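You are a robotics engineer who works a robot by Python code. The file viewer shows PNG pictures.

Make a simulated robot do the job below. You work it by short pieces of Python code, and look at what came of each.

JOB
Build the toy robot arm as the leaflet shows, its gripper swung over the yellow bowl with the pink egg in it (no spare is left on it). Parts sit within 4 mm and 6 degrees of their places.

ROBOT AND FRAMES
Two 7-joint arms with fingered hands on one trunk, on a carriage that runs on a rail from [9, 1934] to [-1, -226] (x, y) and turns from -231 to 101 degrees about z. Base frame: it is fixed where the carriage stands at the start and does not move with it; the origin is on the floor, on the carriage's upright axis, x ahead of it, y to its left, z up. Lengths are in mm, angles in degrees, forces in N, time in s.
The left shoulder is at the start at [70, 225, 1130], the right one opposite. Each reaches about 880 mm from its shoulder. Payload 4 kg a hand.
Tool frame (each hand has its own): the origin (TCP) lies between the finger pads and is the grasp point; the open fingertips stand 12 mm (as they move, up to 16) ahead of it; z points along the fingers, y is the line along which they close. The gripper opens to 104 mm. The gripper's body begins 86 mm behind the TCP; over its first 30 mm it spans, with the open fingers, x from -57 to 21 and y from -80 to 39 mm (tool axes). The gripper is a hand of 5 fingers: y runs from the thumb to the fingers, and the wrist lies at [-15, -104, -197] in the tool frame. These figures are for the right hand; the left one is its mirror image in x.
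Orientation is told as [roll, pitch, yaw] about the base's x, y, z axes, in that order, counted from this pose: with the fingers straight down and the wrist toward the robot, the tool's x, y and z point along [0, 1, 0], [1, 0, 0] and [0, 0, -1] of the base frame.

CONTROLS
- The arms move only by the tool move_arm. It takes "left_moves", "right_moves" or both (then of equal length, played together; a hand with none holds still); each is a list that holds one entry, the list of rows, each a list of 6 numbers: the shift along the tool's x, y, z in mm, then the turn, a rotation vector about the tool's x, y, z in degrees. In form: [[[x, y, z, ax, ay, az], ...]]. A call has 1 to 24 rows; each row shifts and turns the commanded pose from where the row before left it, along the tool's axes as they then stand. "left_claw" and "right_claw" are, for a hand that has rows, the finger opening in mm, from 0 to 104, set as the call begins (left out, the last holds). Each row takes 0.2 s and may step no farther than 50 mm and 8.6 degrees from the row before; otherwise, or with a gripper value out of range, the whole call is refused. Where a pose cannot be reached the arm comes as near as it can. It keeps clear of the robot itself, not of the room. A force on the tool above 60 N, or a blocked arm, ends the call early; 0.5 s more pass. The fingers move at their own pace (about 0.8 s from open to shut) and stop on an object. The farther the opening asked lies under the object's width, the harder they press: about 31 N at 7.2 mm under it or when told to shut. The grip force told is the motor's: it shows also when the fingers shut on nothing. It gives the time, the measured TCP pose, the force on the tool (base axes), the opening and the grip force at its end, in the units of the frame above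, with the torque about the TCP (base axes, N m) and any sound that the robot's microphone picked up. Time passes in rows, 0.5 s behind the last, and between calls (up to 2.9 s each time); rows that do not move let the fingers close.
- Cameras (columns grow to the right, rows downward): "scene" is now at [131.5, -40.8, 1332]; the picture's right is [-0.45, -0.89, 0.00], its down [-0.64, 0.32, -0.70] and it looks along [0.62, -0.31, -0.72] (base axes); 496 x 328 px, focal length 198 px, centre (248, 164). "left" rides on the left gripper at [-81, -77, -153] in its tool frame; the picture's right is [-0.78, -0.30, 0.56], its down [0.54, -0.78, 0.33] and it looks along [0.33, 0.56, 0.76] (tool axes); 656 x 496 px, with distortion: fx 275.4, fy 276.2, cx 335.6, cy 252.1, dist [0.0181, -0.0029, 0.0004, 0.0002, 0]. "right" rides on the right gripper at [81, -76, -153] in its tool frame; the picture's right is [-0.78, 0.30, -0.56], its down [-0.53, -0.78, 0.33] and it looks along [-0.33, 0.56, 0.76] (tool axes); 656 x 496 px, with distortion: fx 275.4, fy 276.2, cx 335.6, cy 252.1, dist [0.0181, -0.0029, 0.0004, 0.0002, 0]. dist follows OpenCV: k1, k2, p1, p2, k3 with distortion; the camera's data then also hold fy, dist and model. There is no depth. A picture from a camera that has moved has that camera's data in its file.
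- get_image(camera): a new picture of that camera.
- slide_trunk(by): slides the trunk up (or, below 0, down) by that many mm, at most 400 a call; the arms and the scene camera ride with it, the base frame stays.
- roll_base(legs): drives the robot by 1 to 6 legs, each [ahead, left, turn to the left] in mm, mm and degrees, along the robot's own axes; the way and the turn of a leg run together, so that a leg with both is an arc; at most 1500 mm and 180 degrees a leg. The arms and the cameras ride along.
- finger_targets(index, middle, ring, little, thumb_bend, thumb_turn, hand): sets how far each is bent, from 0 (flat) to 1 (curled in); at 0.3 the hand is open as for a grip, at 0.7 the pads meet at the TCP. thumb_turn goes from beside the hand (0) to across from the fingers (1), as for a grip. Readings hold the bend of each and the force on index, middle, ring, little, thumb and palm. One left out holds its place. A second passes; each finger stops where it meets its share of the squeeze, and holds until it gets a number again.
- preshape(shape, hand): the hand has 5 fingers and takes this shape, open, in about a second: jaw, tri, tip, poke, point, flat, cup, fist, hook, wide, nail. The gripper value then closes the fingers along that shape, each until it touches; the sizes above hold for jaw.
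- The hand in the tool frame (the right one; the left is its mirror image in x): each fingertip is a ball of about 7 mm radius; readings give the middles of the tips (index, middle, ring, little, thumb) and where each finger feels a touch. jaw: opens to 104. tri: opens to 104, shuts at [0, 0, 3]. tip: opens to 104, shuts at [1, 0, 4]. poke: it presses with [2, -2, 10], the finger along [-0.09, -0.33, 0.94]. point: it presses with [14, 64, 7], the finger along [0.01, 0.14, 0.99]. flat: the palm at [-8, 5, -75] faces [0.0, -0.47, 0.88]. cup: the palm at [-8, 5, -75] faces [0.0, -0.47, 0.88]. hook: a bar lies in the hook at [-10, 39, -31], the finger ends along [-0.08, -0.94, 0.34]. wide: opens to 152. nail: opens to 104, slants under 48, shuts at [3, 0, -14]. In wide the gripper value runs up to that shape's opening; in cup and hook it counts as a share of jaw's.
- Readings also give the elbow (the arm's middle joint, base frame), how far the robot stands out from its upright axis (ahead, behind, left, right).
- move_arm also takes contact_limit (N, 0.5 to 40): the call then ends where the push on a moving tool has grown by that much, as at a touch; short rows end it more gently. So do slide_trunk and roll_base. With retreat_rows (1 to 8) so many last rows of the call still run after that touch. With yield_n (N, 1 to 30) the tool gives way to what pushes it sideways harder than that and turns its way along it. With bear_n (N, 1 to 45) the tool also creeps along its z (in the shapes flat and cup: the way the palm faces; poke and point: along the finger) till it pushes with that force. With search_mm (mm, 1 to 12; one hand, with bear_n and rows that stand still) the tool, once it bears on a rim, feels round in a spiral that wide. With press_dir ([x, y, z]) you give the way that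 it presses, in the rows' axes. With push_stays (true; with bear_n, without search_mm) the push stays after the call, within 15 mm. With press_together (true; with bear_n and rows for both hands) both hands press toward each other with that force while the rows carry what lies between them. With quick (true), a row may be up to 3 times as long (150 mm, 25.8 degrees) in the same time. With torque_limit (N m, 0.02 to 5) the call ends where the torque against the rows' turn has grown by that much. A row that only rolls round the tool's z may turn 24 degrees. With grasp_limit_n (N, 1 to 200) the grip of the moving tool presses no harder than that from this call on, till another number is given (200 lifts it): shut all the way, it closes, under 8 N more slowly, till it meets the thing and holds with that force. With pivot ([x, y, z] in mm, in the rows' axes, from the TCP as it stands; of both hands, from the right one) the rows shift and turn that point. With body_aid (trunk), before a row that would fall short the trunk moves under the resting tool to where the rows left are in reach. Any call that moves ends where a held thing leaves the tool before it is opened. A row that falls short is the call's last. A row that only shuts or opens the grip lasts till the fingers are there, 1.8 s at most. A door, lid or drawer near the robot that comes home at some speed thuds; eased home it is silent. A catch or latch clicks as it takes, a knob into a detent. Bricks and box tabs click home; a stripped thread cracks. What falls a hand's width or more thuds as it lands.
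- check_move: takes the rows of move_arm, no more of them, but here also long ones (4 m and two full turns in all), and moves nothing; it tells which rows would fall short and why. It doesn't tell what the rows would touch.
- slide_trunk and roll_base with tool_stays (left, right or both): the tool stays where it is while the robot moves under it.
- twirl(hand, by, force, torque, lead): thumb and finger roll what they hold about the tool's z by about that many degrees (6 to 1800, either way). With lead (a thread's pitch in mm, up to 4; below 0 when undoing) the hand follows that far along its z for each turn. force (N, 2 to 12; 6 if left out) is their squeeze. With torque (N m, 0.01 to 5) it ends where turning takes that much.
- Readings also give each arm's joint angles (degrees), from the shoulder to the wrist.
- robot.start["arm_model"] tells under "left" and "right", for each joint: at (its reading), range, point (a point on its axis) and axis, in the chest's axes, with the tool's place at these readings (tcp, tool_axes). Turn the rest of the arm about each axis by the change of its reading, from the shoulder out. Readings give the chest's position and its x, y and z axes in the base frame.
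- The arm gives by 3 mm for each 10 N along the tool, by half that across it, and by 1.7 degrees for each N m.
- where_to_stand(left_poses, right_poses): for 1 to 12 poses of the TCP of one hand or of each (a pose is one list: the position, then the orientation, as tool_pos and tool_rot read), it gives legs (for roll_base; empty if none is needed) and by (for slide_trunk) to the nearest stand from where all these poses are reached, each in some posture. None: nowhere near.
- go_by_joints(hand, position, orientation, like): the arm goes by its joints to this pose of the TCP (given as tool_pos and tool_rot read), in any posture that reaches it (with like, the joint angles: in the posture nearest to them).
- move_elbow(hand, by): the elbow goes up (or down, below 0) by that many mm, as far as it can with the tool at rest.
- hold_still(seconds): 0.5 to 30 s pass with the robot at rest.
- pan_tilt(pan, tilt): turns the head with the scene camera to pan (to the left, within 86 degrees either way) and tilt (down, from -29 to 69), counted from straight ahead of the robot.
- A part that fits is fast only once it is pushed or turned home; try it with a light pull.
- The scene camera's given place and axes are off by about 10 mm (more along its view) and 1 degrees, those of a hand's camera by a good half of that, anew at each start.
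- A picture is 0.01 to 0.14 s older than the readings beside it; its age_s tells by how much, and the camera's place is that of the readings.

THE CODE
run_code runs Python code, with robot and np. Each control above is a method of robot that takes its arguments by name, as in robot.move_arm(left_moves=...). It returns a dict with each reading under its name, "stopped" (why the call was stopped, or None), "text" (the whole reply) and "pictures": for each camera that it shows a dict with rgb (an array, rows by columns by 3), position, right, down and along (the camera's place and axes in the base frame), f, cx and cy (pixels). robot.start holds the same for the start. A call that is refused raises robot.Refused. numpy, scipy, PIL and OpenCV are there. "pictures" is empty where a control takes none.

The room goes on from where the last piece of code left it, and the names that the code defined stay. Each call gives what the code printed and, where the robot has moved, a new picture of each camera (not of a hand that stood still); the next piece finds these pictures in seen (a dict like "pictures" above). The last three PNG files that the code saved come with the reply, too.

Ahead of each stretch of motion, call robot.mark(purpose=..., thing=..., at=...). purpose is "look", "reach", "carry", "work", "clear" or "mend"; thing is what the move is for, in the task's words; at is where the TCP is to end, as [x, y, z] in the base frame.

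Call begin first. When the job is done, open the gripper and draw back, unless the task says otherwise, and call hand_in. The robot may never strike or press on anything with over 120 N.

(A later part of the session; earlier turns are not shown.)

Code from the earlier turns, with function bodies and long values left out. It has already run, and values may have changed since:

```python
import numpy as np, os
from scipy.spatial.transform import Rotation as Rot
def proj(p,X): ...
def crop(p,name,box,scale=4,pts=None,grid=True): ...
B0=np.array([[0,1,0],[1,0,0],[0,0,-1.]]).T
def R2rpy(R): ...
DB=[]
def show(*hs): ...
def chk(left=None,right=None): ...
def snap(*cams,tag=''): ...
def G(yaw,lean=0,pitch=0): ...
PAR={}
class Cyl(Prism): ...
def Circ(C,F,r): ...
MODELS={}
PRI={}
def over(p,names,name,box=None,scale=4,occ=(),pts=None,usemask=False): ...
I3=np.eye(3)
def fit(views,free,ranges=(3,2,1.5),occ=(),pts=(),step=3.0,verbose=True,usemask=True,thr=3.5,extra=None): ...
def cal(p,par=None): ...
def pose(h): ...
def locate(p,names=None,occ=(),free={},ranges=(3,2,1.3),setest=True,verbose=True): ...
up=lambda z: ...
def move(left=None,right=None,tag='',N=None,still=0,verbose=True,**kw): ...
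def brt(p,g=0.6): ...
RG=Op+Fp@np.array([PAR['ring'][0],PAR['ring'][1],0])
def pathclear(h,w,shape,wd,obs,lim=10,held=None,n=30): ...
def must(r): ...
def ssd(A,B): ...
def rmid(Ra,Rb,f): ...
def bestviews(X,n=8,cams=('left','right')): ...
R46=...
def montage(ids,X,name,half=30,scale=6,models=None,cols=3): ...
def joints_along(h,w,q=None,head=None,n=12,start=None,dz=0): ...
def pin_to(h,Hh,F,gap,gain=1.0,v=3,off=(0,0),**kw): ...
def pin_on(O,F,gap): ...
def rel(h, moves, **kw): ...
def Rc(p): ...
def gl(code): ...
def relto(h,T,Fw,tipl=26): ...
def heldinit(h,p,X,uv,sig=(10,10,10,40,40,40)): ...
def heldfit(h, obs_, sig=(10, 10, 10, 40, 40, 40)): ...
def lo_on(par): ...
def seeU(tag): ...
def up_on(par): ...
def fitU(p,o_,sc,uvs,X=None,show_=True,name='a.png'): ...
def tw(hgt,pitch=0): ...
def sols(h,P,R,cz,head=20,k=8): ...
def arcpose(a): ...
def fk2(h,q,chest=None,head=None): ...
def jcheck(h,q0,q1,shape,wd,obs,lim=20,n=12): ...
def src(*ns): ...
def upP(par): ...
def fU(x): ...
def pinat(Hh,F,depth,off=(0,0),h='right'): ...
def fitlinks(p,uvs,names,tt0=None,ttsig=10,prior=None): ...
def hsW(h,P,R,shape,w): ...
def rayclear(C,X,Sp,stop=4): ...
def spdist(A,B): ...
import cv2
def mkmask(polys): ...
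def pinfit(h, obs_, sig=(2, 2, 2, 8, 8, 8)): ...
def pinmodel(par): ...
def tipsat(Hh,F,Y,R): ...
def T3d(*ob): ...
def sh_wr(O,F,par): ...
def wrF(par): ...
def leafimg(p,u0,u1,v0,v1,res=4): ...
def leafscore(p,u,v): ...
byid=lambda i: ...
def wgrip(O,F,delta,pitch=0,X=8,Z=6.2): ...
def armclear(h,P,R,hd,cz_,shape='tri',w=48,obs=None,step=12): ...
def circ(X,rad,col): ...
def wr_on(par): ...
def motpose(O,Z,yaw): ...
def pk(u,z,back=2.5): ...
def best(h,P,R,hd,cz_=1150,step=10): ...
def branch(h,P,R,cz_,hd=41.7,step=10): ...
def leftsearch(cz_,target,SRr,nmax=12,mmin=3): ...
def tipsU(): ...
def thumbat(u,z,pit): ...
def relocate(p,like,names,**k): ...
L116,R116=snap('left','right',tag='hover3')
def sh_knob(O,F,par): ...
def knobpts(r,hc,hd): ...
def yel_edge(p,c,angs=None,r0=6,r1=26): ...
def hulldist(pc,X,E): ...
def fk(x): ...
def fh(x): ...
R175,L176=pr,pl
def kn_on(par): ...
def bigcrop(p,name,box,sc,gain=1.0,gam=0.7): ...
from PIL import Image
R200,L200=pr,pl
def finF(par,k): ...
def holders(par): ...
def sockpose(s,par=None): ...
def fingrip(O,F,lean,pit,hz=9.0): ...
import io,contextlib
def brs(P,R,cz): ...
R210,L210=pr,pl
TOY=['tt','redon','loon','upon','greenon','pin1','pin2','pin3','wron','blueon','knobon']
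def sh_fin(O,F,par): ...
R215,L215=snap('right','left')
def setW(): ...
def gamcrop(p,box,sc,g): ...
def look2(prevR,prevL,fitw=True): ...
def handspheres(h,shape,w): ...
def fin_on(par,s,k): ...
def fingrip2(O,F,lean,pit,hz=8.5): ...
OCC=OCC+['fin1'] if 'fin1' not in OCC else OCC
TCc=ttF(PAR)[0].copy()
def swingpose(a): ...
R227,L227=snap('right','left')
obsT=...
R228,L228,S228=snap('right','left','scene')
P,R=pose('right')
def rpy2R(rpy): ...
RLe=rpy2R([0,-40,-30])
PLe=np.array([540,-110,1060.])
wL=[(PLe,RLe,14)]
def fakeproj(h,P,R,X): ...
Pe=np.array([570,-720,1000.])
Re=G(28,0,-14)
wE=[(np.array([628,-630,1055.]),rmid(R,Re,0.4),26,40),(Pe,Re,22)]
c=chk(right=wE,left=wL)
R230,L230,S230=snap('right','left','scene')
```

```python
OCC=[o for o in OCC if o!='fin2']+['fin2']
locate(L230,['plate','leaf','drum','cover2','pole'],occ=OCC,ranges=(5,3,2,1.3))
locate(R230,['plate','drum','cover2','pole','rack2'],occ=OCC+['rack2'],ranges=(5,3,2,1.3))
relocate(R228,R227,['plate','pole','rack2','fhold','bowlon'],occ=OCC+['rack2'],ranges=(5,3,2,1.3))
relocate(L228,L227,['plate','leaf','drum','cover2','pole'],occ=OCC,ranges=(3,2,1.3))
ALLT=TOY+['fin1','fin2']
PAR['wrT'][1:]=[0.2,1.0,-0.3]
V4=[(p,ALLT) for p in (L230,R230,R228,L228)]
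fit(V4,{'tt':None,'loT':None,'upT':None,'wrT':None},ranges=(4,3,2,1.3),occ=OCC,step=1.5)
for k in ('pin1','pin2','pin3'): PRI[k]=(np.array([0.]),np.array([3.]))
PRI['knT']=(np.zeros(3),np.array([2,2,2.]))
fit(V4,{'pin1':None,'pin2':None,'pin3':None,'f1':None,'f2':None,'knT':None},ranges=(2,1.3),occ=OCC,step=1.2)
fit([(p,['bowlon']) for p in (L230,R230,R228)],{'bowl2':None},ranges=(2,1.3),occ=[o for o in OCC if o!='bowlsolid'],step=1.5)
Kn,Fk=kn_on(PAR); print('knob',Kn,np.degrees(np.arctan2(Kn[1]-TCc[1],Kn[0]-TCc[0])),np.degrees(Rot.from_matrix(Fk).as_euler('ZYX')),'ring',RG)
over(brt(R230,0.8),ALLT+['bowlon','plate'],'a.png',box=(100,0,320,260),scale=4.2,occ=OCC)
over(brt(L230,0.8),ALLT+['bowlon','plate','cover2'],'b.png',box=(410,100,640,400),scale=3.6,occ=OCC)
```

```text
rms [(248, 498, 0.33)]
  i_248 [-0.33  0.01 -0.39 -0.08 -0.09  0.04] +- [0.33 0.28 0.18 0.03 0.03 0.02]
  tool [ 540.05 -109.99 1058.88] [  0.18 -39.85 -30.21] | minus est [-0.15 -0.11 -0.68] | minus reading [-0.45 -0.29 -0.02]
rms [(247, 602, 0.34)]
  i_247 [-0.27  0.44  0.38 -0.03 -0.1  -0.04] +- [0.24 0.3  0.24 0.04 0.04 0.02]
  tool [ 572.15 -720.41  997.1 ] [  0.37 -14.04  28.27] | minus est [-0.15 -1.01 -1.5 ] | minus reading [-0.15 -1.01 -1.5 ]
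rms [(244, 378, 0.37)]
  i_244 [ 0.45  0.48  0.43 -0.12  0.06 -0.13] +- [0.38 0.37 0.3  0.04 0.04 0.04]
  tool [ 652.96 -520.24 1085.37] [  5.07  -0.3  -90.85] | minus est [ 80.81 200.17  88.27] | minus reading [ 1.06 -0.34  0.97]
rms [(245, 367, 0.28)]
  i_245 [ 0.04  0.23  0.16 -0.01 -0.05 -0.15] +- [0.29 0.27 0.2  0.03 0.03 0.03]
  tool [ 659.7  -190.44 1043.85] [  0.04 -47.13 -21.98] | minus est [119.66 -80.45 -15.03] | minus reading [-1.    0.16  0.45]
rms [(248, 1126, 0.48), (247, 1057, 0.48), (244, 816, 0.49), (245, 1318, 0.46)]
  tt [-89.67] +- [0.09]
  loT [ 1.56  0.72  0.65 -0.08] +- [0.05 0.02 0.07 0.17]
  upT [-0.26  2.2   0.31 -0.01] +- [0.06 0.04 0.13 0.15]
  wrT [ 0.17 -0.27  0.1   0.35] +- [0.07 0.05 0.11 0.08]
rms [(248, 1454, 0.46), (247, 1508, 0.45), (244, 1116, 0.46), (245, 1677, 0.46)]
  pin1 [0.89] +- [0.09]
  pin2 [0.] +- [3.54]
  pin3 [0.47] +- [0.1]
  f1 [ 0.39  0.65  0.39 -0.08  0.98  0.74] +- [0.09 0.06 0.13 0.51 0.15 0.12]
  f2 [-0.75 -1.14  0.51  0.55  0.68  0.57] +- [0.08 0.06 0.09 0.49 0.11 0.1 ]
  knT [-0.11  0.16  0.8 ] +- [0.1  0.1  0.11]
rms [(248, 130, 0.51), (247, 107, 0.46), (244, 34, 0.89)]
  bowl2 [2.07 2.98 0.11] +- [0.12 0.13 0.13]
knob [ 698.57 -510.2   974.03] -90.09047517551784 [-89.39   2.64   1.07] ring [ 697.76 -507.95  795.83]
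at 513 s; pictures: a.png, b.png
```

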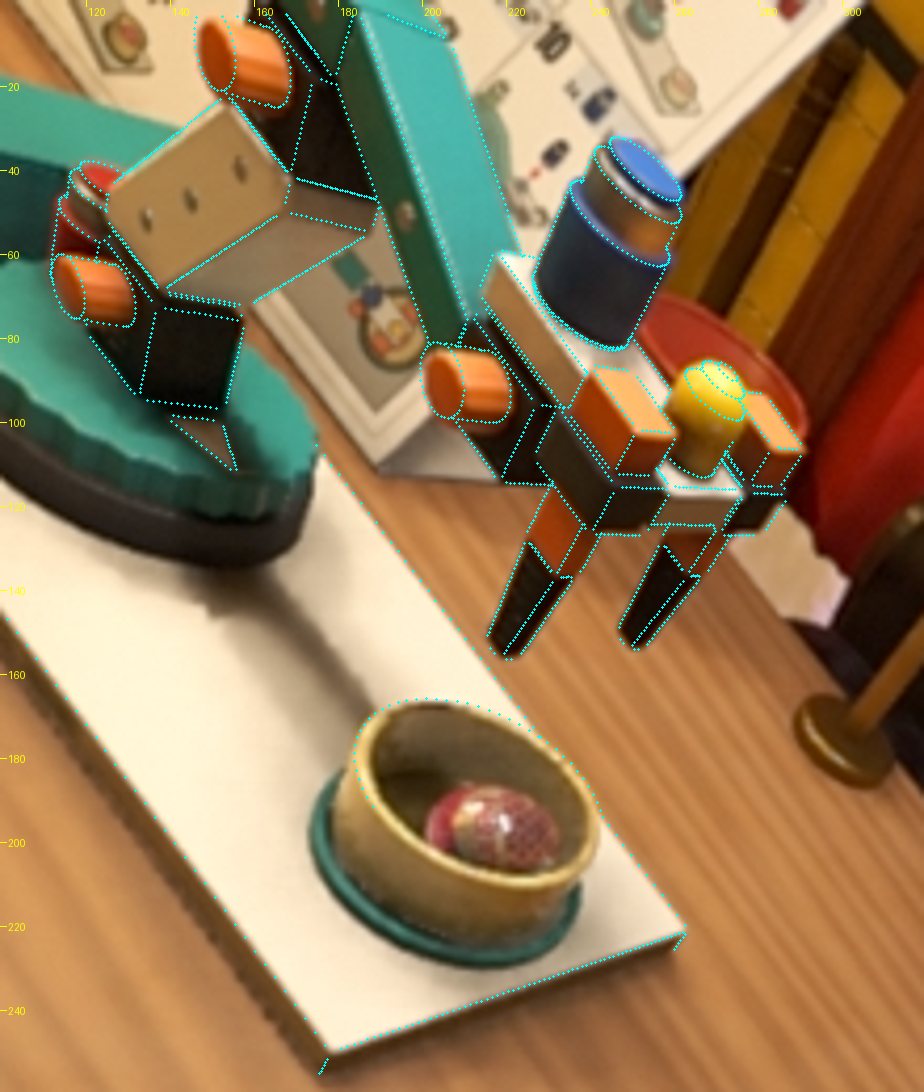

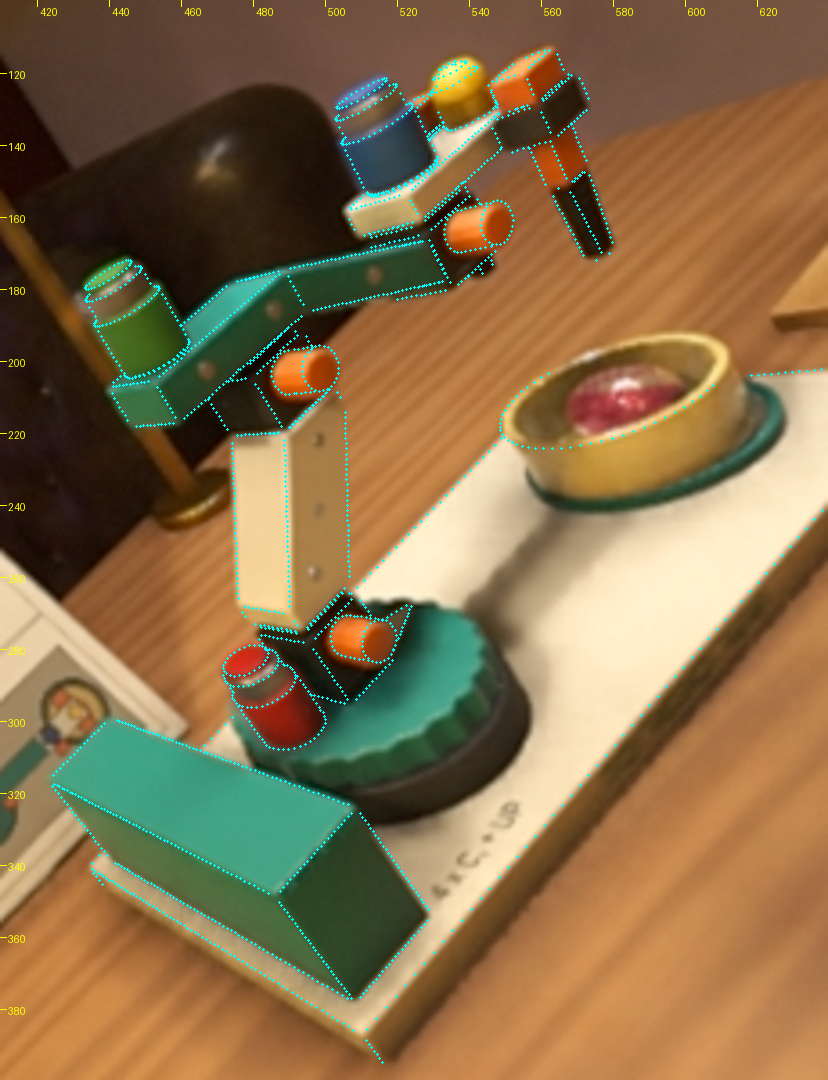

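```python
print({k:PAR[k] for k in PAR if k.startswith('bowl') or k.startswith('ring')}, RG)
XBw=np.array([698.5,-507.5,815.])
print([(b[2],b[3],b[4],b[5],b[1]) for b in bestviews(XBw,n=40)])
montage([R175['id'],R210['id'],R200['id'],R230['id'],L230['id'],R215['id']],XBw,'a.png',half=52,scale=4.5,cols=3)
```

```text
{'ring': array([   0.47, -128.48,   40.  ,   44.18,    7.1 ]), 'bowl': array([ 895.07, -594.51,   39.91,   36.52,   36.  ,   37.  ]), 'bowlf': array([35.36,  5.95]), 'bowl2': array([2.07, 2.98, 0.11]), 'bowlS': array([0.])} [ 697.76 -507.95  795.83]
[(211, 'right', '', [361, 212], 319), (174, 'right', 'gripK', [130, 221], 150), (173, 'right', 'atK2', [131, 225], 151), (172, 'right', 'atK', [133, 221], 154), (116, 'right', 'gripA', [215, 214], 137), (115, 'right', 'atA', [219, 217], 140), (114, 'right', 'preA', [184, 246], 179), (153, 'right', 'rolled', [98, 182], 211), (170, 'right', 'preK', [127, 280], 201), (155, 'right', 'gripP', [140, 130], 208), (154, 'right', 'atP2', [140, 131], 209), (152, 'right', 'atP', [133, 146], 218), (69, 'right', 'lo_rel', [555, 472], 255), (45, 'right', 'bowldown', [329, 306], 196), (150, 'right', 'preP', [145, 180], 242), (151, 'right', 'preP2', [145, 180], 242), (50, 'right', 'eggfree', [320, 311], 205), (48, 'right', 'egglow', [320, 309], 207), (44, 'right', 'overring', [326, 317], 209), (47, 'right', 'overbowl', [311, 312], 216), (51, 'right', 'aboveEgg', [307, 309], 218), (39, 'right', 'turned', [285, 428], 271), (30, 'right', 'precover', [233, 396], 272), (33, 'right', 'overcells', [232, 397], 272), (35, 'right', 'overholder', [232, 397], 272), (37, 'right', 'coverdown', [232, 397], 273), (122, 'left', 'side2', [632, 82], 373), (124, 'left', 'gap3b', [632, 81], 373), (126, 'left', 'in2b', [632, 81], 373), (128, 'left', 'rel2',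 [632, 82], 373), (129, 'left', 'push2', [632, 82], 373), (131, 'left', 'push2b', [631, 82], 373), (134, 'left', 'afterpin2', [632, 82], 373), (109, 'right', 'atG', [281, 53], 313), (110, 'right', 'gripG', [281, 53], 314), (26, 'right', 'gripB3', [430, 395], 301), (15, 'right', 'wait', [340, 435], 329), (25, 'right', 'pre4', [399, 388], 316), (46, 'right', 'preegg', [351, 175], 290), (16, 'left', 'in1', [355, 23], 365)]
at 513 s; pictures: a.png
```

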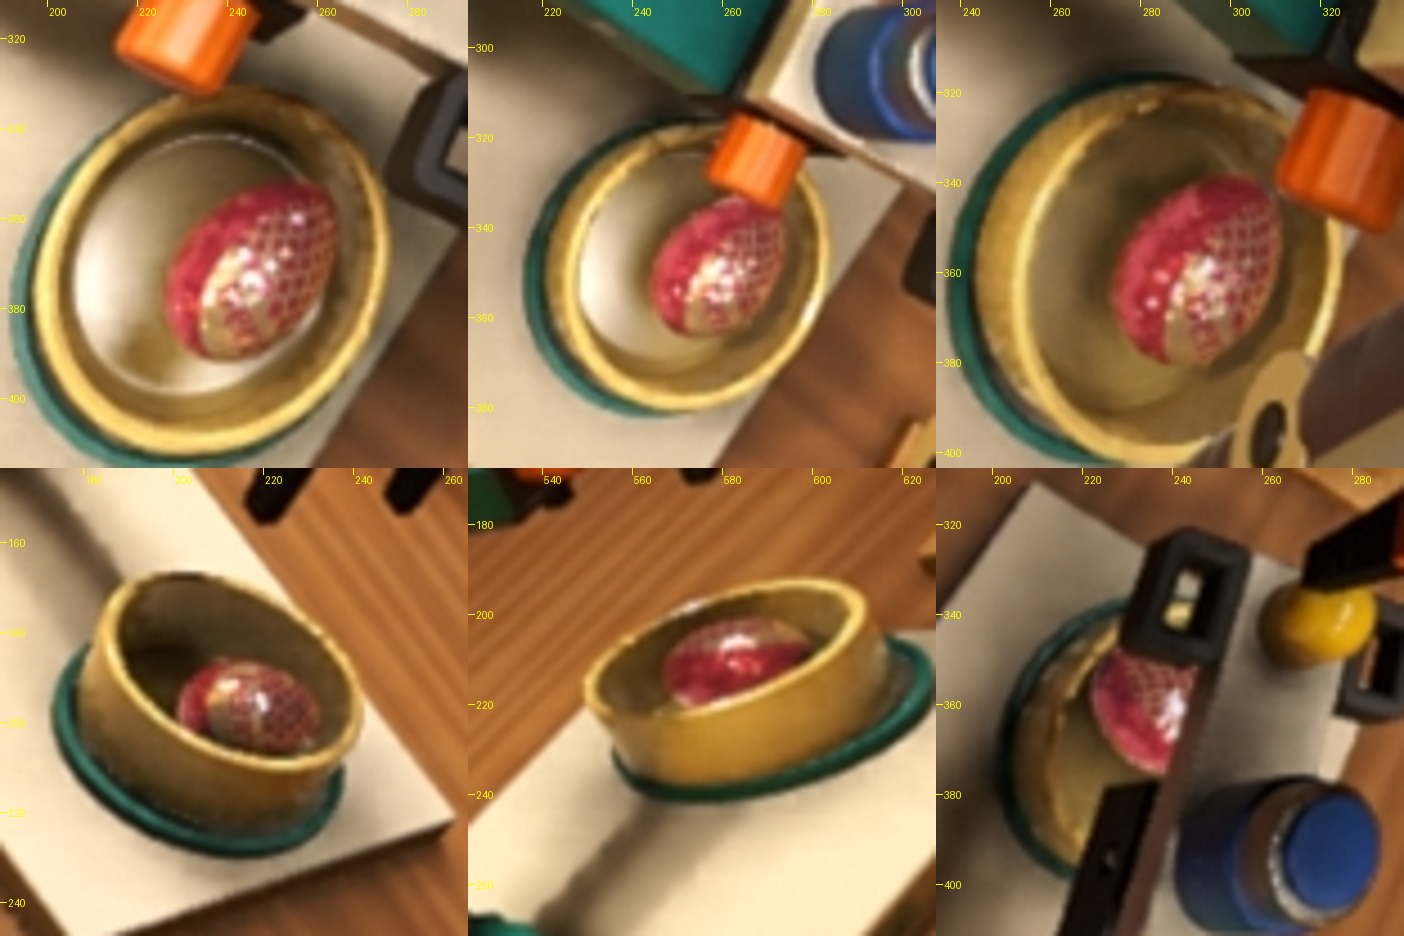

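```python
PAR['bw']=np.array([1.5,1.5,39.9,35.0,36.2,36.0]); PRI['bw']=(PAR['bw'].copy(),np.array([5,5,1,1.5,1,1.5]))
MODELS['rim']=lambda par:[Circ(RG+np.array([par['bw'][0],par['bw'][1],par['bw'][3]]),I3,par['bw'][2]),Circ(RG+np.array([par['bw'][0],par['bw'][1],par['bw'][5]]),I3,par['bw'][4])]
MODELS['bowlin']=lambda par:[Cyl(RG+np.array([par['bw'][0],par['bw'][1],0]),I3,39.3,8,34)]
sv2={k:PAR[k].copy() for k in ('tt','loT','upT','wrT')}
tops=[byid(i) for i in (174,173,172,170,116,115,114,153,155,152,150,50,51,47) if 'i_%d'%i in PAR and 'mask' in byid(i)]
print([p['id'] for p in tops])
for p in tops+[R175,R210,R200,R230,L230]:
    PAR['bw'][:]=PRI['bw'][0]; b=io.StringIO()
    with contextlib.redirect_stdout(b): fit([(p,['rim'])],{'bw':[0,1]},ranges=(3,2,1.3),occ=[],step=1.5)
    print(p['id'],p['tag'],np.round(PAR['bw'][:2],2),b.getvalue().split('\n')[0], np.round(cal(p)['position']))
PAR['bw'][:]=PRI['bw'][0]
fit([(p,['rim']) for p in tops+[R175,R210,R200,R230,L230]],{'bw':None},ranges=(3,2,1.3),occ=[],step=1.5)
montage([174,116,170,R175['id'],R230['id'],L230['id']],XBw,'a.png',half=52,scale=4.5,cols=3,models=['rim','ring'])
```

```text
[174, 173, 172, 170, 116, 115, 114, 153, 155, 152, 150, 51, 47]
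174 gripK [1.56 2.11] rms [(174, 51, 0.55)] [ 671. -559.  947.]
173 atK2 [1.62 2.14] rms [(173, 49, 0.52)] [ 671. -559.  947.]
172 atK [1.57 2.15] rms [(172, 49, 0.5)] [ 669. -560.  950.]
170 preK [1.38 2.07] rms [(170, 62, 0.48)] [ 679. -558. 1003.]
116 gripA [2.31 1.73] rms [(116, 113, 0.51)] [ 643. -481.  929.]
115 atA [1.67 1.52] rms [(115, 53, 0.46)] [ 644. -478.  932.]
114 preA [2.16 1.56] rms [(114, 131, 0.5)] [ 656. -461.  976.]
153 rolled [2.52 1.43] rms [(153, 40, 0.42)] [ 668. -642.  965.]
155 gripP [1.54 1.53] rms [(155, 43, 0.43)] [ 661. -646.  955.]
152 atP [1.28 1.2 ] rms [(152, 50, 0.44)] [ 652. -649.  965.]
150 preP [1.76 1.25] rms [(150, 69, 0.53)] [ 652. -649.  997.]
51 aboveEgg [2.24 2.14] rms [(51, 53, 0.63)] [ 612. -567.  996.]
47 overbowl [1.07 1.19] rms [(47, 65, 0.35)] [ 611. -565.  994.]
175  [1.39 2.67] rms [(175, 114, 0.51)] [ 661. -462. 1162.]
208  [1.21 2.54] rms [(208, 123, 0.49)] [ 660. -380. 1212.]
202  [1.56 1.81] rms [(202, 84, 0.51)] [ 659. -381. 1101.]
247  [3.13 4.28] rms [(247, 116, 0.49)] [ 443. -701. 1123.]
248  [3.69 1.24] rms [(248, 111, 0.55)] [ 368.  -96. 1125.]
rms [(174, 48, 0.53), (173, 43, 0.53), (172, 42, 0.55), (170, 57, 0.59), (116, 78, 0.54), (115, 48, 0.6), (114, 100, 0.5), (153, 34, 0.54), (155, 46, 0.41), (152, 51, 0.49), (150, 65, 0.54), (51, 41, 0.54), (47, 36, 0.55), (175, 98, 0.58), (208, 103, 0.52), (202, 82, 0.49), (247, 84, 0.62), (248, 88, 0.55)]
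  bw [ 1.92  1.88 40.01 35.05 36.31 35.64] +- [0.02 0.02 0.02 0.05 0.02 0.05]
at 513 s; pictures: a.png
```

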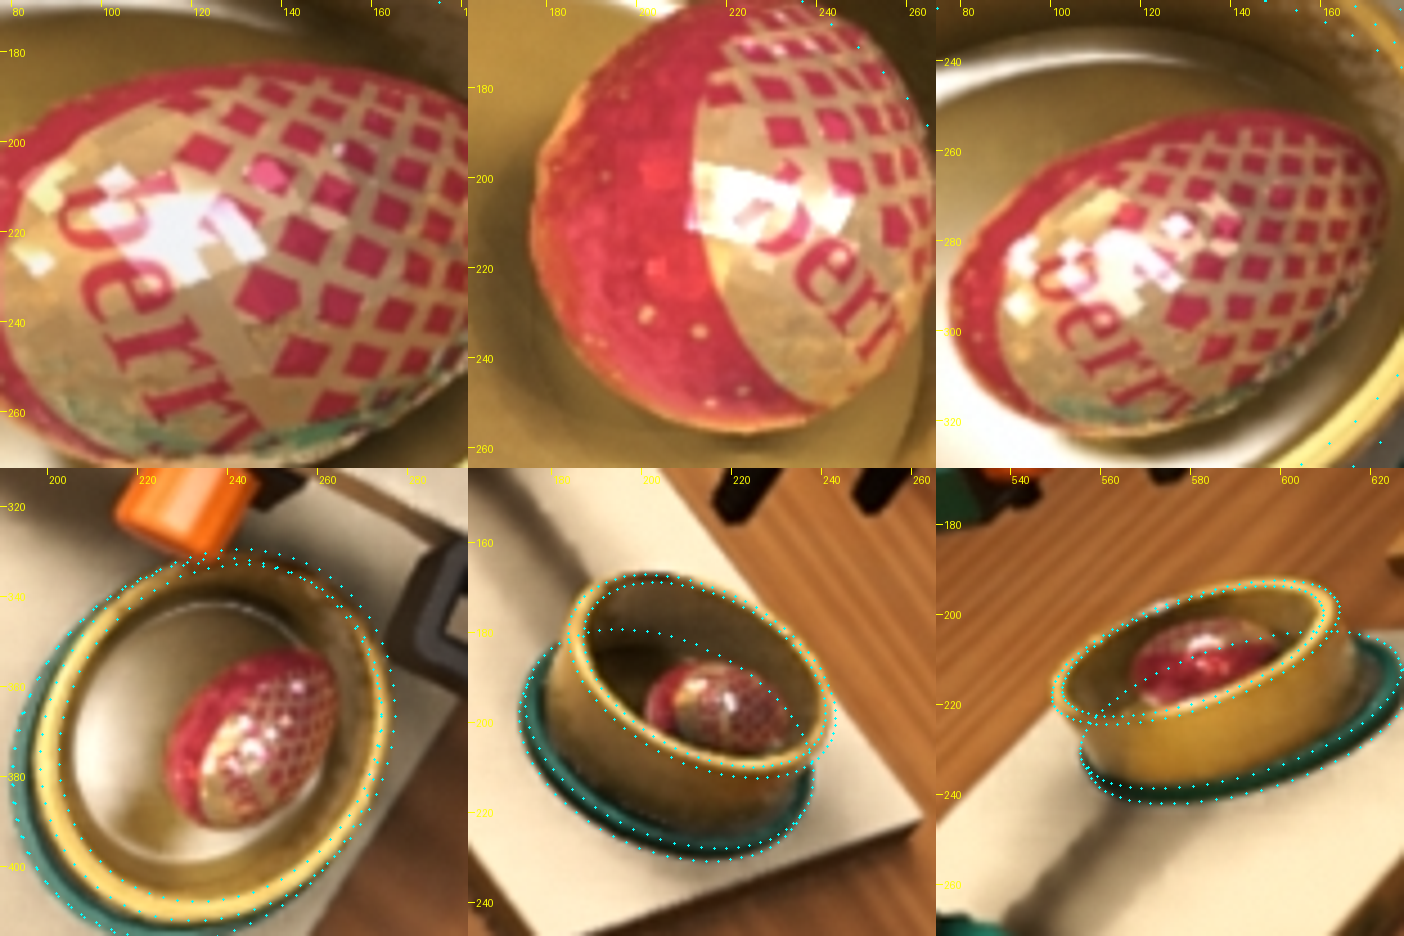

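```python
def vcrop(p,X,halfmm,size=480,models=None,occ=()):
    c=cal(p); uv=np.array(proj(c,X)).ravel()[:2]; d=np.linalg.norm(np.array(X)-np.array(c['position']))
    pts=np.array([np.array(proj(c,np.array(X)+halfmm*np.array([np.cos(a),np.sin(a),0])+up(z))).ravel()[:2] for a in np.linspace(0,6.28,20) for z in (-20,20)])
    lo=pts.min(0); hi=pts.max(0); m=(lo+hi)/2; h=(hi-lo).max()/2
    M_=np.array([[size/2/h,0,-(m[0]-h)*size/2/h],[0,size/2/h,-(m[1]-h)*size/2/h]])
    return cv2.warpAffine(brt(p,0.75)['rgb'],M_,(size,size),flags=cv2.INTER_CUBIC)
ims=[vcrop(byid(i),XBw,48) for i in (39,30,174,170,116,114,153,155,150)]
Image.fromarray(np.vstack([np.hstack(ims[k:k+3]) for k in (0,3,6)])).save('a.png')
```

```text
at 513 s; pictures: a.png
```

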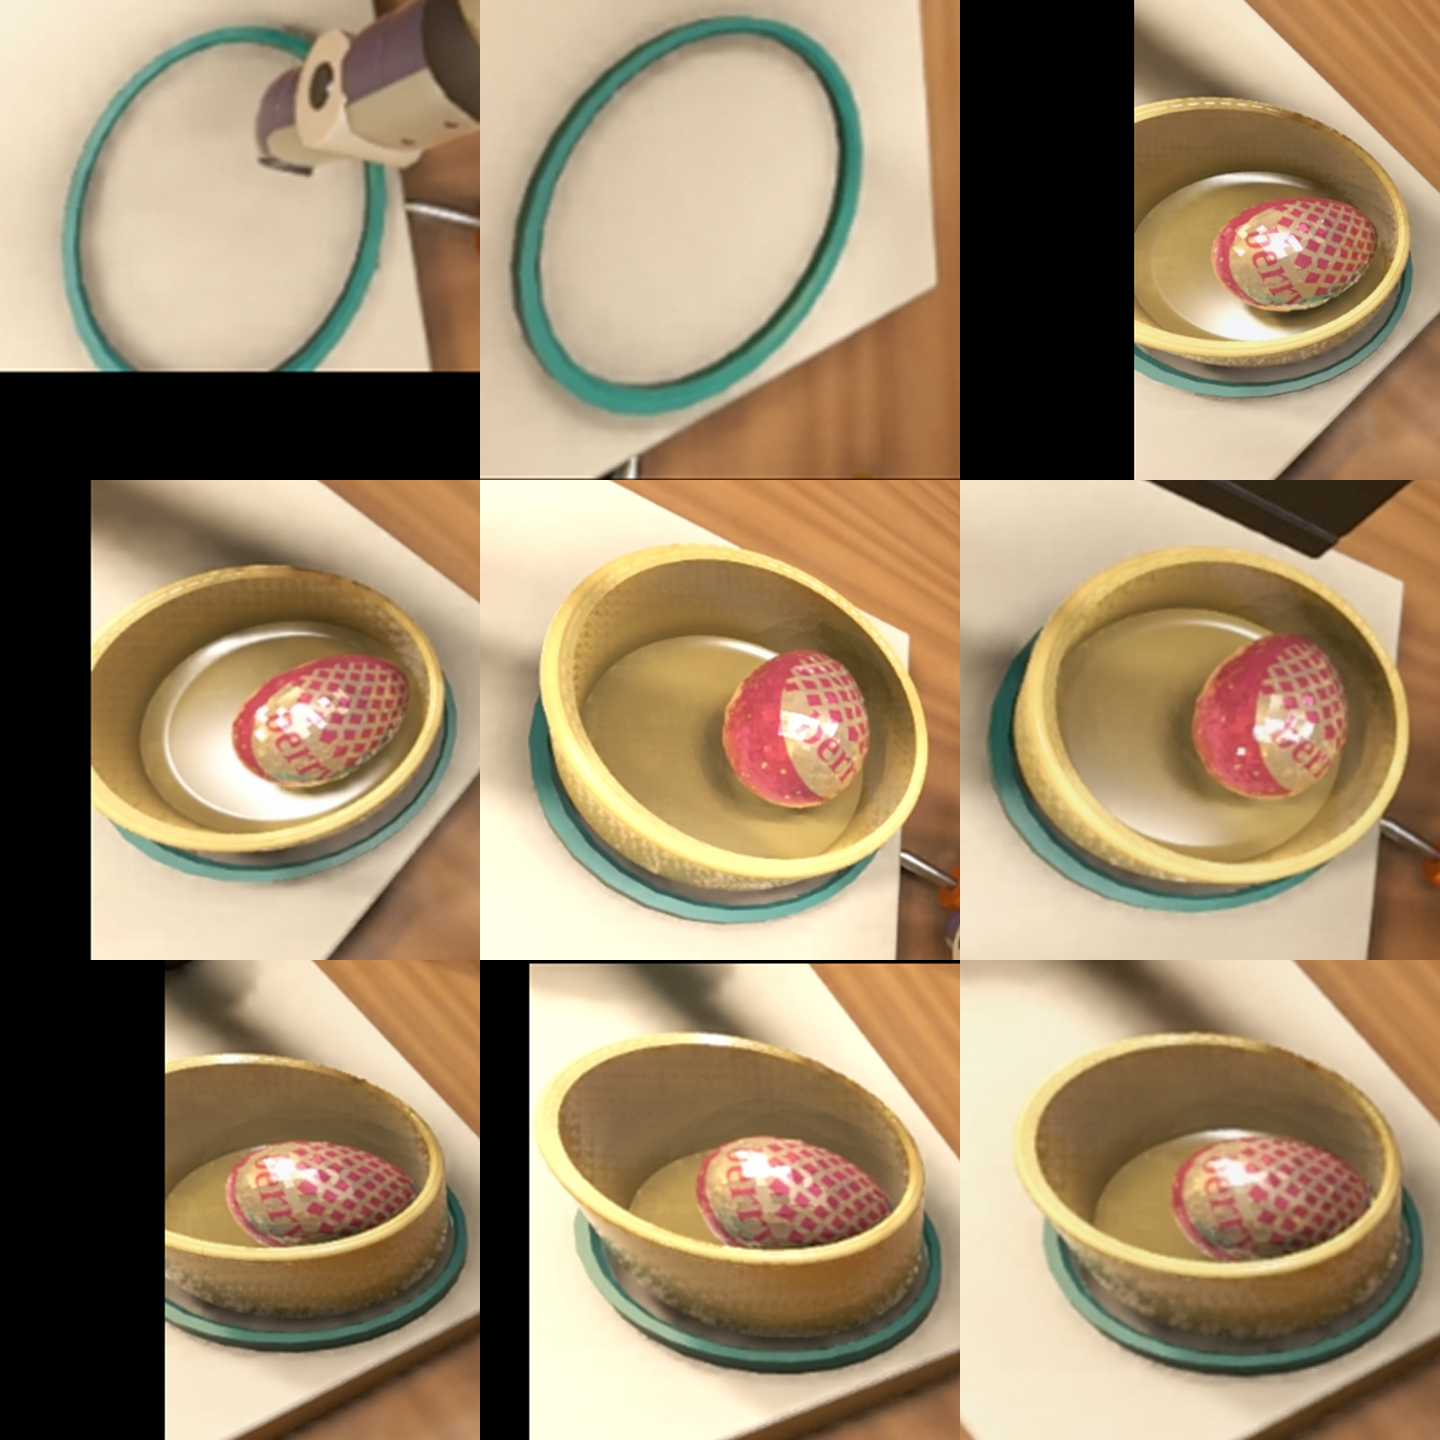

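```python
PAR['rg']=np.array([0,0,44.3,41.0,4.0]); PRI['rg']=(PAR['rg'].copy(),np.array([3,3,1,1.5,2.]))
def m_rg(par):
    a=par['rg']; O=RG+np.array([a[0],a[1],0]); return [Cyl(O,I3,a[2],0,a[4]),Circ(O+up(a[4]),I3,a[3])]
MODELS['rg']=m_rg
pre=[byid(i) for i in (30,33,39,26,25,15) if 'i_%d'%i in PAR]
fit([(p,['rg']) for p in pre],{'rg':None},ranges=(2,1.5,1.2),occ=['rg'],step=1.5)
rg0=PAR['rg'].copy()
for p in pre:
    PAR['rg'][:]=rg0; b=io.StringIO()
    with contextlib.redirect_stdout(b): fit([(p,['rg'])],{'rg':[0,1]},ranges=(1.5,1.2),occ=['rg'],step=1.5)
    print(p['id'],np.round(PAR['rg'][:2],2),b.getvalue().split('\n')[0])
PAR['rg'][:]=rg0
over(byid(30),['rg'],'a.png',box=(170,330,310,470),scale=7,occ=['rg'])
over(byid(150),['rg','rim'],'b.png',box=(60,110,240,290),scale=5.5,occ=['rg','bowlin'])
over(byid(114),['rg','rim'],'c.png',box=(90,160,290,360),scale=5,occ=['rg','bowlin'])
```

```text
rms [(30, 97, 0.38), (33, 99, 0.42), (39, 96, 0.32), (26, 45, 0.33), (25, 36, 0.43)]
  rg [ 0.09  0.01 44.39 41.28  3.43] +- [0.06 0.05 0.05 0.05 0.12]
30 [ 0.07 -0.02] rms [(30, 97, 0.37)]
33 [ 0.11 -0.07] rms [(33, 98, 0.41)]
39 [-0.14  0.13] rms [(39, 94, 0.26)]
26 [ 0.44 -0.09] rms [(26, 43, 0.29)]
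25 [ 0.73 -0.47] rms [(25, 40, 0.51)]
at 513 s; pictures: a.png, b.png, c.png
```

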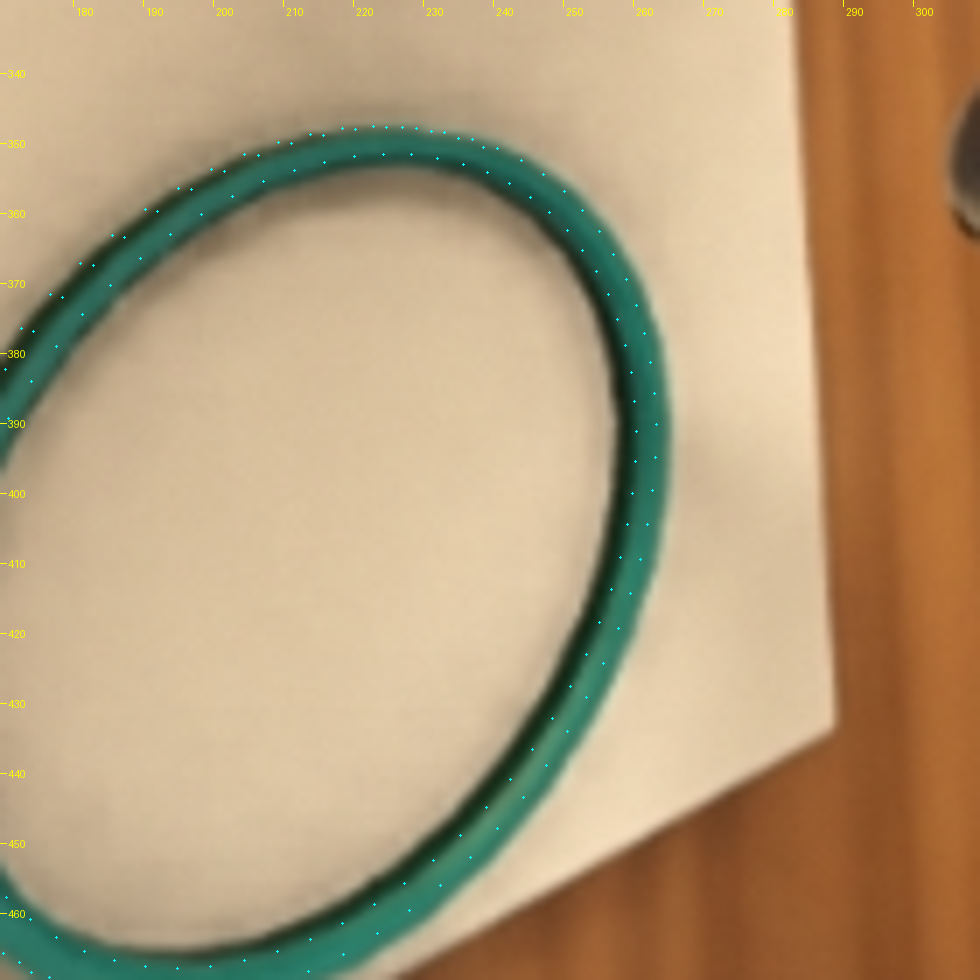

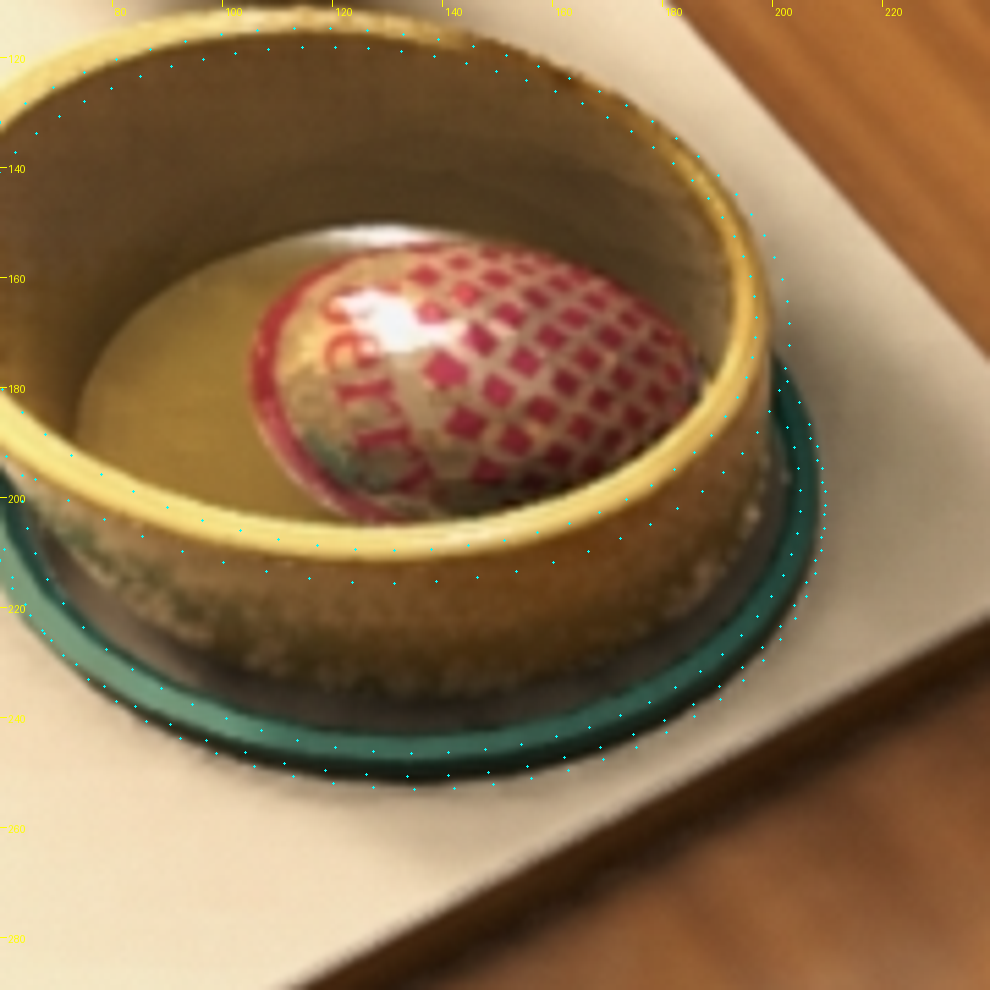

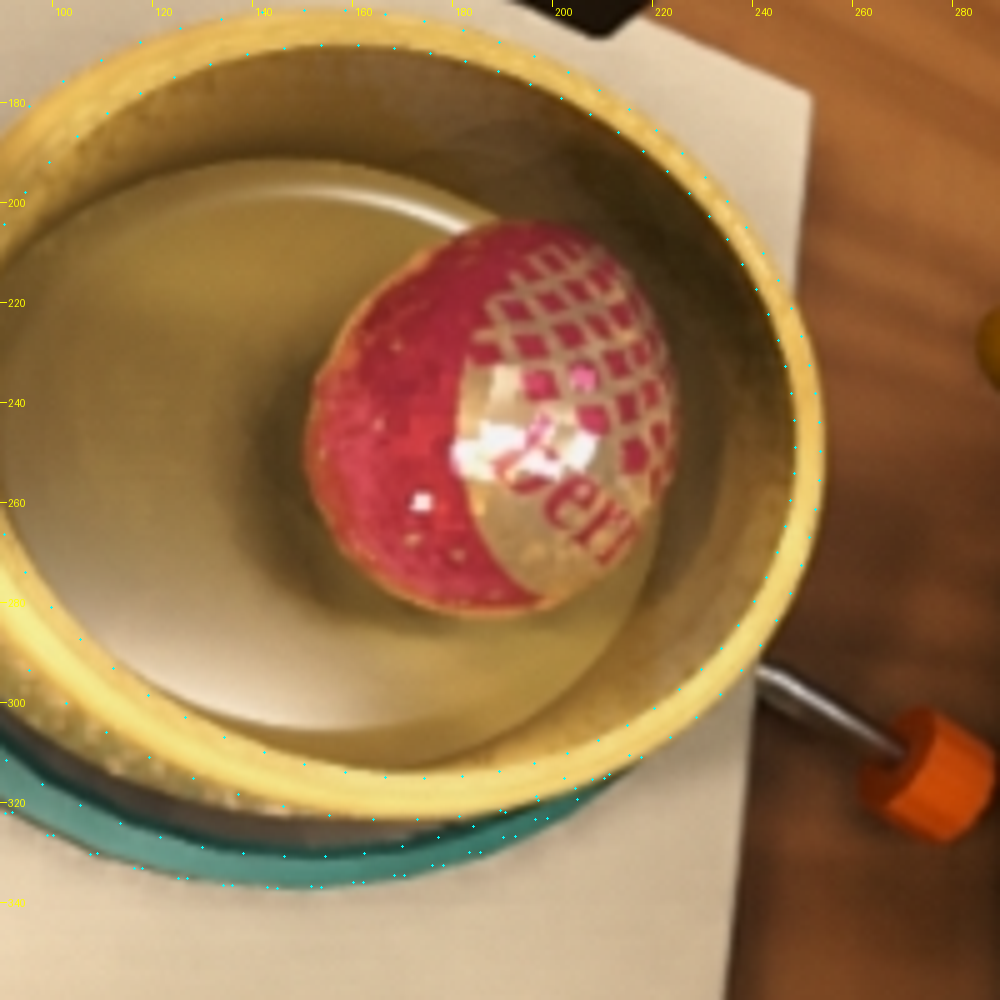

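```python
from scipy.ndimage import map_coordinates, gaussian_filter1d
from scipy.optimize import least_squares
def P2(c,X): return np.array(proj(c,np.atleast_2d(X)))[...,:2].reshape(-1,2) if np.array(proj(c,np.atleast_2d(X))).shape[-1]>=2 else None
print(np.array(proj(cal(R175),np.array([[700,-500,800.],[701,-500,800.],[702,-500,800.]]))).shape)
MODELS['bowlin']=lambda par:[Cyl(RG+np.array([1.5,2.5,0]),I3,40.5,9,37)]
views=[byid(i) for i in (174,170,116,114,153,155,152,150,51)]+[R175,R210,R200,R230,L230,R215,R227]
for p in views:
    b=io.StringIO(); sh=np.zeros(2)
    PAR['rg'][:]=rg0
    with contextlib.redirect_stdout(b): fit([(p,['rg'])],{'rg':[0,1]},ranges=(2.5,1.5,1.2),occ=['rg','bowlin'],step=1.0)
    p['ringoff']=PAR['rg'][:2].copy(); print(p['id'],b.getvalue().replace('\n',' ')[:110])
PAR['rg'][:]=rg0
```

```text
(3, 2)
174 rms [(174, 59, 0.48)]   rg [-0.03  0.22 44.39 41.28  3.43] +- [0.08 0.06] 
170 rms [(170, 65, 0.4)]   rg [-0.48  0.12 44.39 41.28  3.43] +- [0.08 0.06] 
116 rms [(116, 54, 0.51)]   rg [-0.03 -0.4  44.39 41.28  3.43] +- [0.05 0.05] 
114 rms [(114, 56, 0.47)]   rg [-0.06 -0.3  44.39 41.28  3.43] +- [0.06 0.06] 
153 rms [(153, 50, 0.41)]   rg [-0.53 -0.45 44.39 41.28  3.43] +- [0.09 0.08] 
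155 rms [(155, 45, 0.48)]   rg [-0.55  0.16 44.39 41.28  3.43] +- [0.07 0.11] 
152 rms [(152, 46, 0.49)]   rg [-0.01  0.01 44.39 41.28  3.43] +- [0.07 0.11] 
150 rms [(150, 63, 0.38)]   rg [-0.75 -0.57 44.39 41.28  3.43] +- [0.08 0.09] 
51 rms [(51, 64, 0.37)]   rg [-0.09  0.4  44.39 41.28  3.43] +- [0.09 0.11] 
175 rms [(175, 86, 0.32)]   rg [-0.75 -0.17 44.39 41.28  3.43] +- [0.09 0.12] 
208 rms [(208, 83, 0.33)]   rg [-0.8   0.24 44.39 41.28  3.43] +- [0.12 0.16] 
202 rms [(202, 76, 0.4)]   rg [-0.55  0.06 44.39 41.28  3.43] +- [0.1  0.14] 
247 rms [(247, 87, 0.45)]   rg [-0.07  0.32 44.39 41.28  3.43] +- [0.18 0.18] 
248 rms [(248, 67, 0.31)]   rg [ 0.62  0.   44.39 41.28  3.43] +- [0.19 0.25] 
215 rms [(215, 67, 0.33)]   rg [-0.44  0.2  44.39 41.28  3.43] +- [0.17 0.17] 
242 rms [(242, 50, 0.32)]   rg [-0.03 -0.33 44.39 41.28  3.43] +- [0.14 0.18]
at 513 s; pictures: none, as the robot has not moved
```

```python
def rimpts(x,c,phis):
    cx,cy,h,Rm,a,tx,ty=x[:7]; e2c,e2s=x[7:9]
    r=Rm+e2c*np.cos(2*phis)+e2s*np.sin(2*phis)
    C=RG+np.stack([cx+r*np.cos(phis),cy+r*np.sin(phis),h+tx*np.cos(phis)+ty*np.sin(phis)],1)
    T=np.stack([-np.sin(phis),np.cos(phis),0*phis],1); v=C-np.array(c['position']); n=np.cross(T,v); n/=np.linalg.norm(n,axis=1)[:,None]
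    rad=np.stack([np.cos(phis),np.sin(phis),0*phis],1)
    sg=np.where(np.abs(n[:,2])>0.25,np.sign(n[:,2]),np.sign((n*rad).sum(1))); n*=sg[:,None]
    return C+a*n,n
def edgesearch(p,uv,nn,R_):
    s=np.arange(-R_-1.5,R_+1.51,0.25); Q=uv[:,None,:]+s[None,:,None]*nn[:,None,:]
    I=np.stack([map_coordinates(p['rgb'][...,k].astype(float),[Q[...,1]-0.5,Q[...,0]-0.5],order=1,mode='nearest') for k in range(3)],-1)
    g=np.linalg.norm(gaussian_filter1d(I,2,axis=1,order=1),axis=2); g[:,np.abs(s)>R_]=0; j=g.argmax(1)
    ok=(np.abs(s[j])<R_-0.2)&(g.max(1)>3)
    H_,W_=p['rgb'].shape[:2]; ok&=(uv[:,0]>5)&(uv[:,0]<W_-5)&(uv[:,1]>5)&(uv[:,1]<H_-5)
    if p.get('mask') is not None and p['id']<175: ok&=p['mask'][np.clip(uv[:,1].astype(int),0,H_-1),np.clip(uv[:,0].astype(int),0,W_-1)]==0
    return s[j],ok
def fitrim(vs,x0,free,userg=1.0):
    x=x0.copy(); phis=np.linspace(0,2*np.pi,120,endpoint=False); cs=[cal(p) for p in vs]
    for Rmm in (2.5,1.8,1.2,1.0):
        obs_=[]
        for p,c in zip(vs,cs):
            off=np.r_[p['ringoff']*userg,0]
            X,n=rimpts(x,c,phis); X=X+off; uv=np.array(proj(c,X)); d=np.array(proj(c,X+n))-uv
            Tn=np.array(proj(c,X+np.stack([-np.sin(phis),np.cos(phis),0*phis],1)*0.5))-uv; nn=np.stack([-Tn[:,1],Tn[:,0]],1); nn/=np.linalg.norm(nn,axis=1)[:,None]
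            sc=np.abs((d*nn).sum(1)); s,ok=edgesearch(p,uv,nn,max(Rmm*np.median(sc),1.3)); obs_.append((c,off,uv+s[:,None]*nn,nn,ok,sc))
        def f_(y):
            z=x.copy(); z[free]=y; out=[]
            for c,off,q,nn,ok,sc in obs_:
                X,_=rimpts(z,c,phis); out.append((((np.array(proj(c,X+off))-q)*nn).sum(1)/np.maximum(sc,1.0))[ok]/0.3)
            return np.concatenate(out)
        s_=least_squares(f_,x[free],loss='cauchy'); x[free]=s_.x
    return x,np.median(np.abs(s_.fun))*0.3,len(s_.fun)
x0=np.array([1.7,2.6,35.0,38.0,2.0,0,0,0,0])
clean=[byid(i) for i in (174,170,116,114,153,155,152,150,51)]+[R175,R210,R200,R230,L230]
for ug in (0,1):
    xa,m_,n_=fitrim(clean,x0,list(range(9)),ug); print(ug,np.round(xa,2),round(m_,2),n_)
for grp in (clean[:9],clean[9:]):
    xb,m_,n_=fitrim(grp,xa,[0,1],1); print([p['id'] for p in grp],np.round(xb[:2],2),round(m_,2),n_)
for p in clean:
    xb,m_,n_=fitrim([p],xa,[0,1],1); print(p['id'],np.round(xb[:2],2),round(m_,2),n_,end=' | ')
```

```text
0 [ 1.24  2.48 36.29 37.45  1.89 -0.1  -1.55  0.23  0.31] 0.29 1344
1 [ 1.66  2.49 35.96 37.35  2.01  0.07 -1.52  0.23  0.38] 0.27 1337
[174, 170, 116, 114, 153, 155, 152, 150, 51] [1.74 2.53] 0.24 833
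[175, 208, 202, 247, 248] [1.47 2.34] 0.3 497
174 [1.36 2.57] 0.22 82 | 170 [1.55 2.69] 0.23 91 | 116 [1.69 2.95] 0.15 115 | 114 [1.78 2.32] 0.12 110 | 153 [2.06 2.87] 0.21 84 | 155 [1.96 2.49] 0.18 108 | 152 [1.46 2.46] 0.21 104 | 150 [2.27 2.83] 0.27 102 | 51 [2.28 1.7 ] 0.13 55 | 175 [1.4  2.53] 0.21 105 | 208 [1.61 1.76] 0.29 102 | 202 [1.52 2.34] 0.28 84 | 247 [1.72 1.45] 0.2 103 | 248 [0.44 4.23] 0.29 109 |
at 513 s; pictures: none, as the robot has not moved
```

```python
ps=snap('scene')
crop(ps,'a.png',(110,110,420,290),4,grid=False)
s0=[p for p in DB if p['cam']=='scene'][:3]; print([(p['id'],p['tag']) for p in s0])
Image.fromarray(np.hstack([cv2.resize(p['rgb'],None,fx=1.5,fy=1.5,interpolation=cv2.INTER_CUBIC) for p in s0[1:3]])).save('b.png')
show('right'); show('left')
```

```text
[(0, 'start'), (4, ''), (7, 'rolled')]
t 513.2 stopped: None chest [-0.8, -222.2, 1198.6] [-4.2, -220.5, 41.7]
right [572.3, -719.4, 998.6] [0.3, -14.0, 28.2] F [-0.3, 0.4, 0.0] M [0.01, -0.01, -0.03] w 92.1 gf 0.0 tip ff [0.0, 0.0, 0.0, 0.0, 0.0, 0.0] 
   q [37.7, 133.2, -110.2, 82.5, 38.2, 51.6, 62.5] el [267.8, -632.4, 1365.8]
t 513.2 stopped: None chest [-0.8, -222.2, 1198.6] [-4.2, -220.5, 41.7]
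left [540.5, -109.7, 1058.9] [0.1, -39.9, -30.2] F [-0.1, 0.4, 0.1] M [0.02, -0.01, 0.01] w 91.1 gf 0.1 tri ff [0.0, 0.0, 0.0, 0.0, 0.1, 0.0] 
   q [84.5, 6.8, -93.4, 96.5, 23.4, -20.7, 63.2] el [138.6, 231.1, 1162.1]
at 513 s; pictures: a.png, b.png
```

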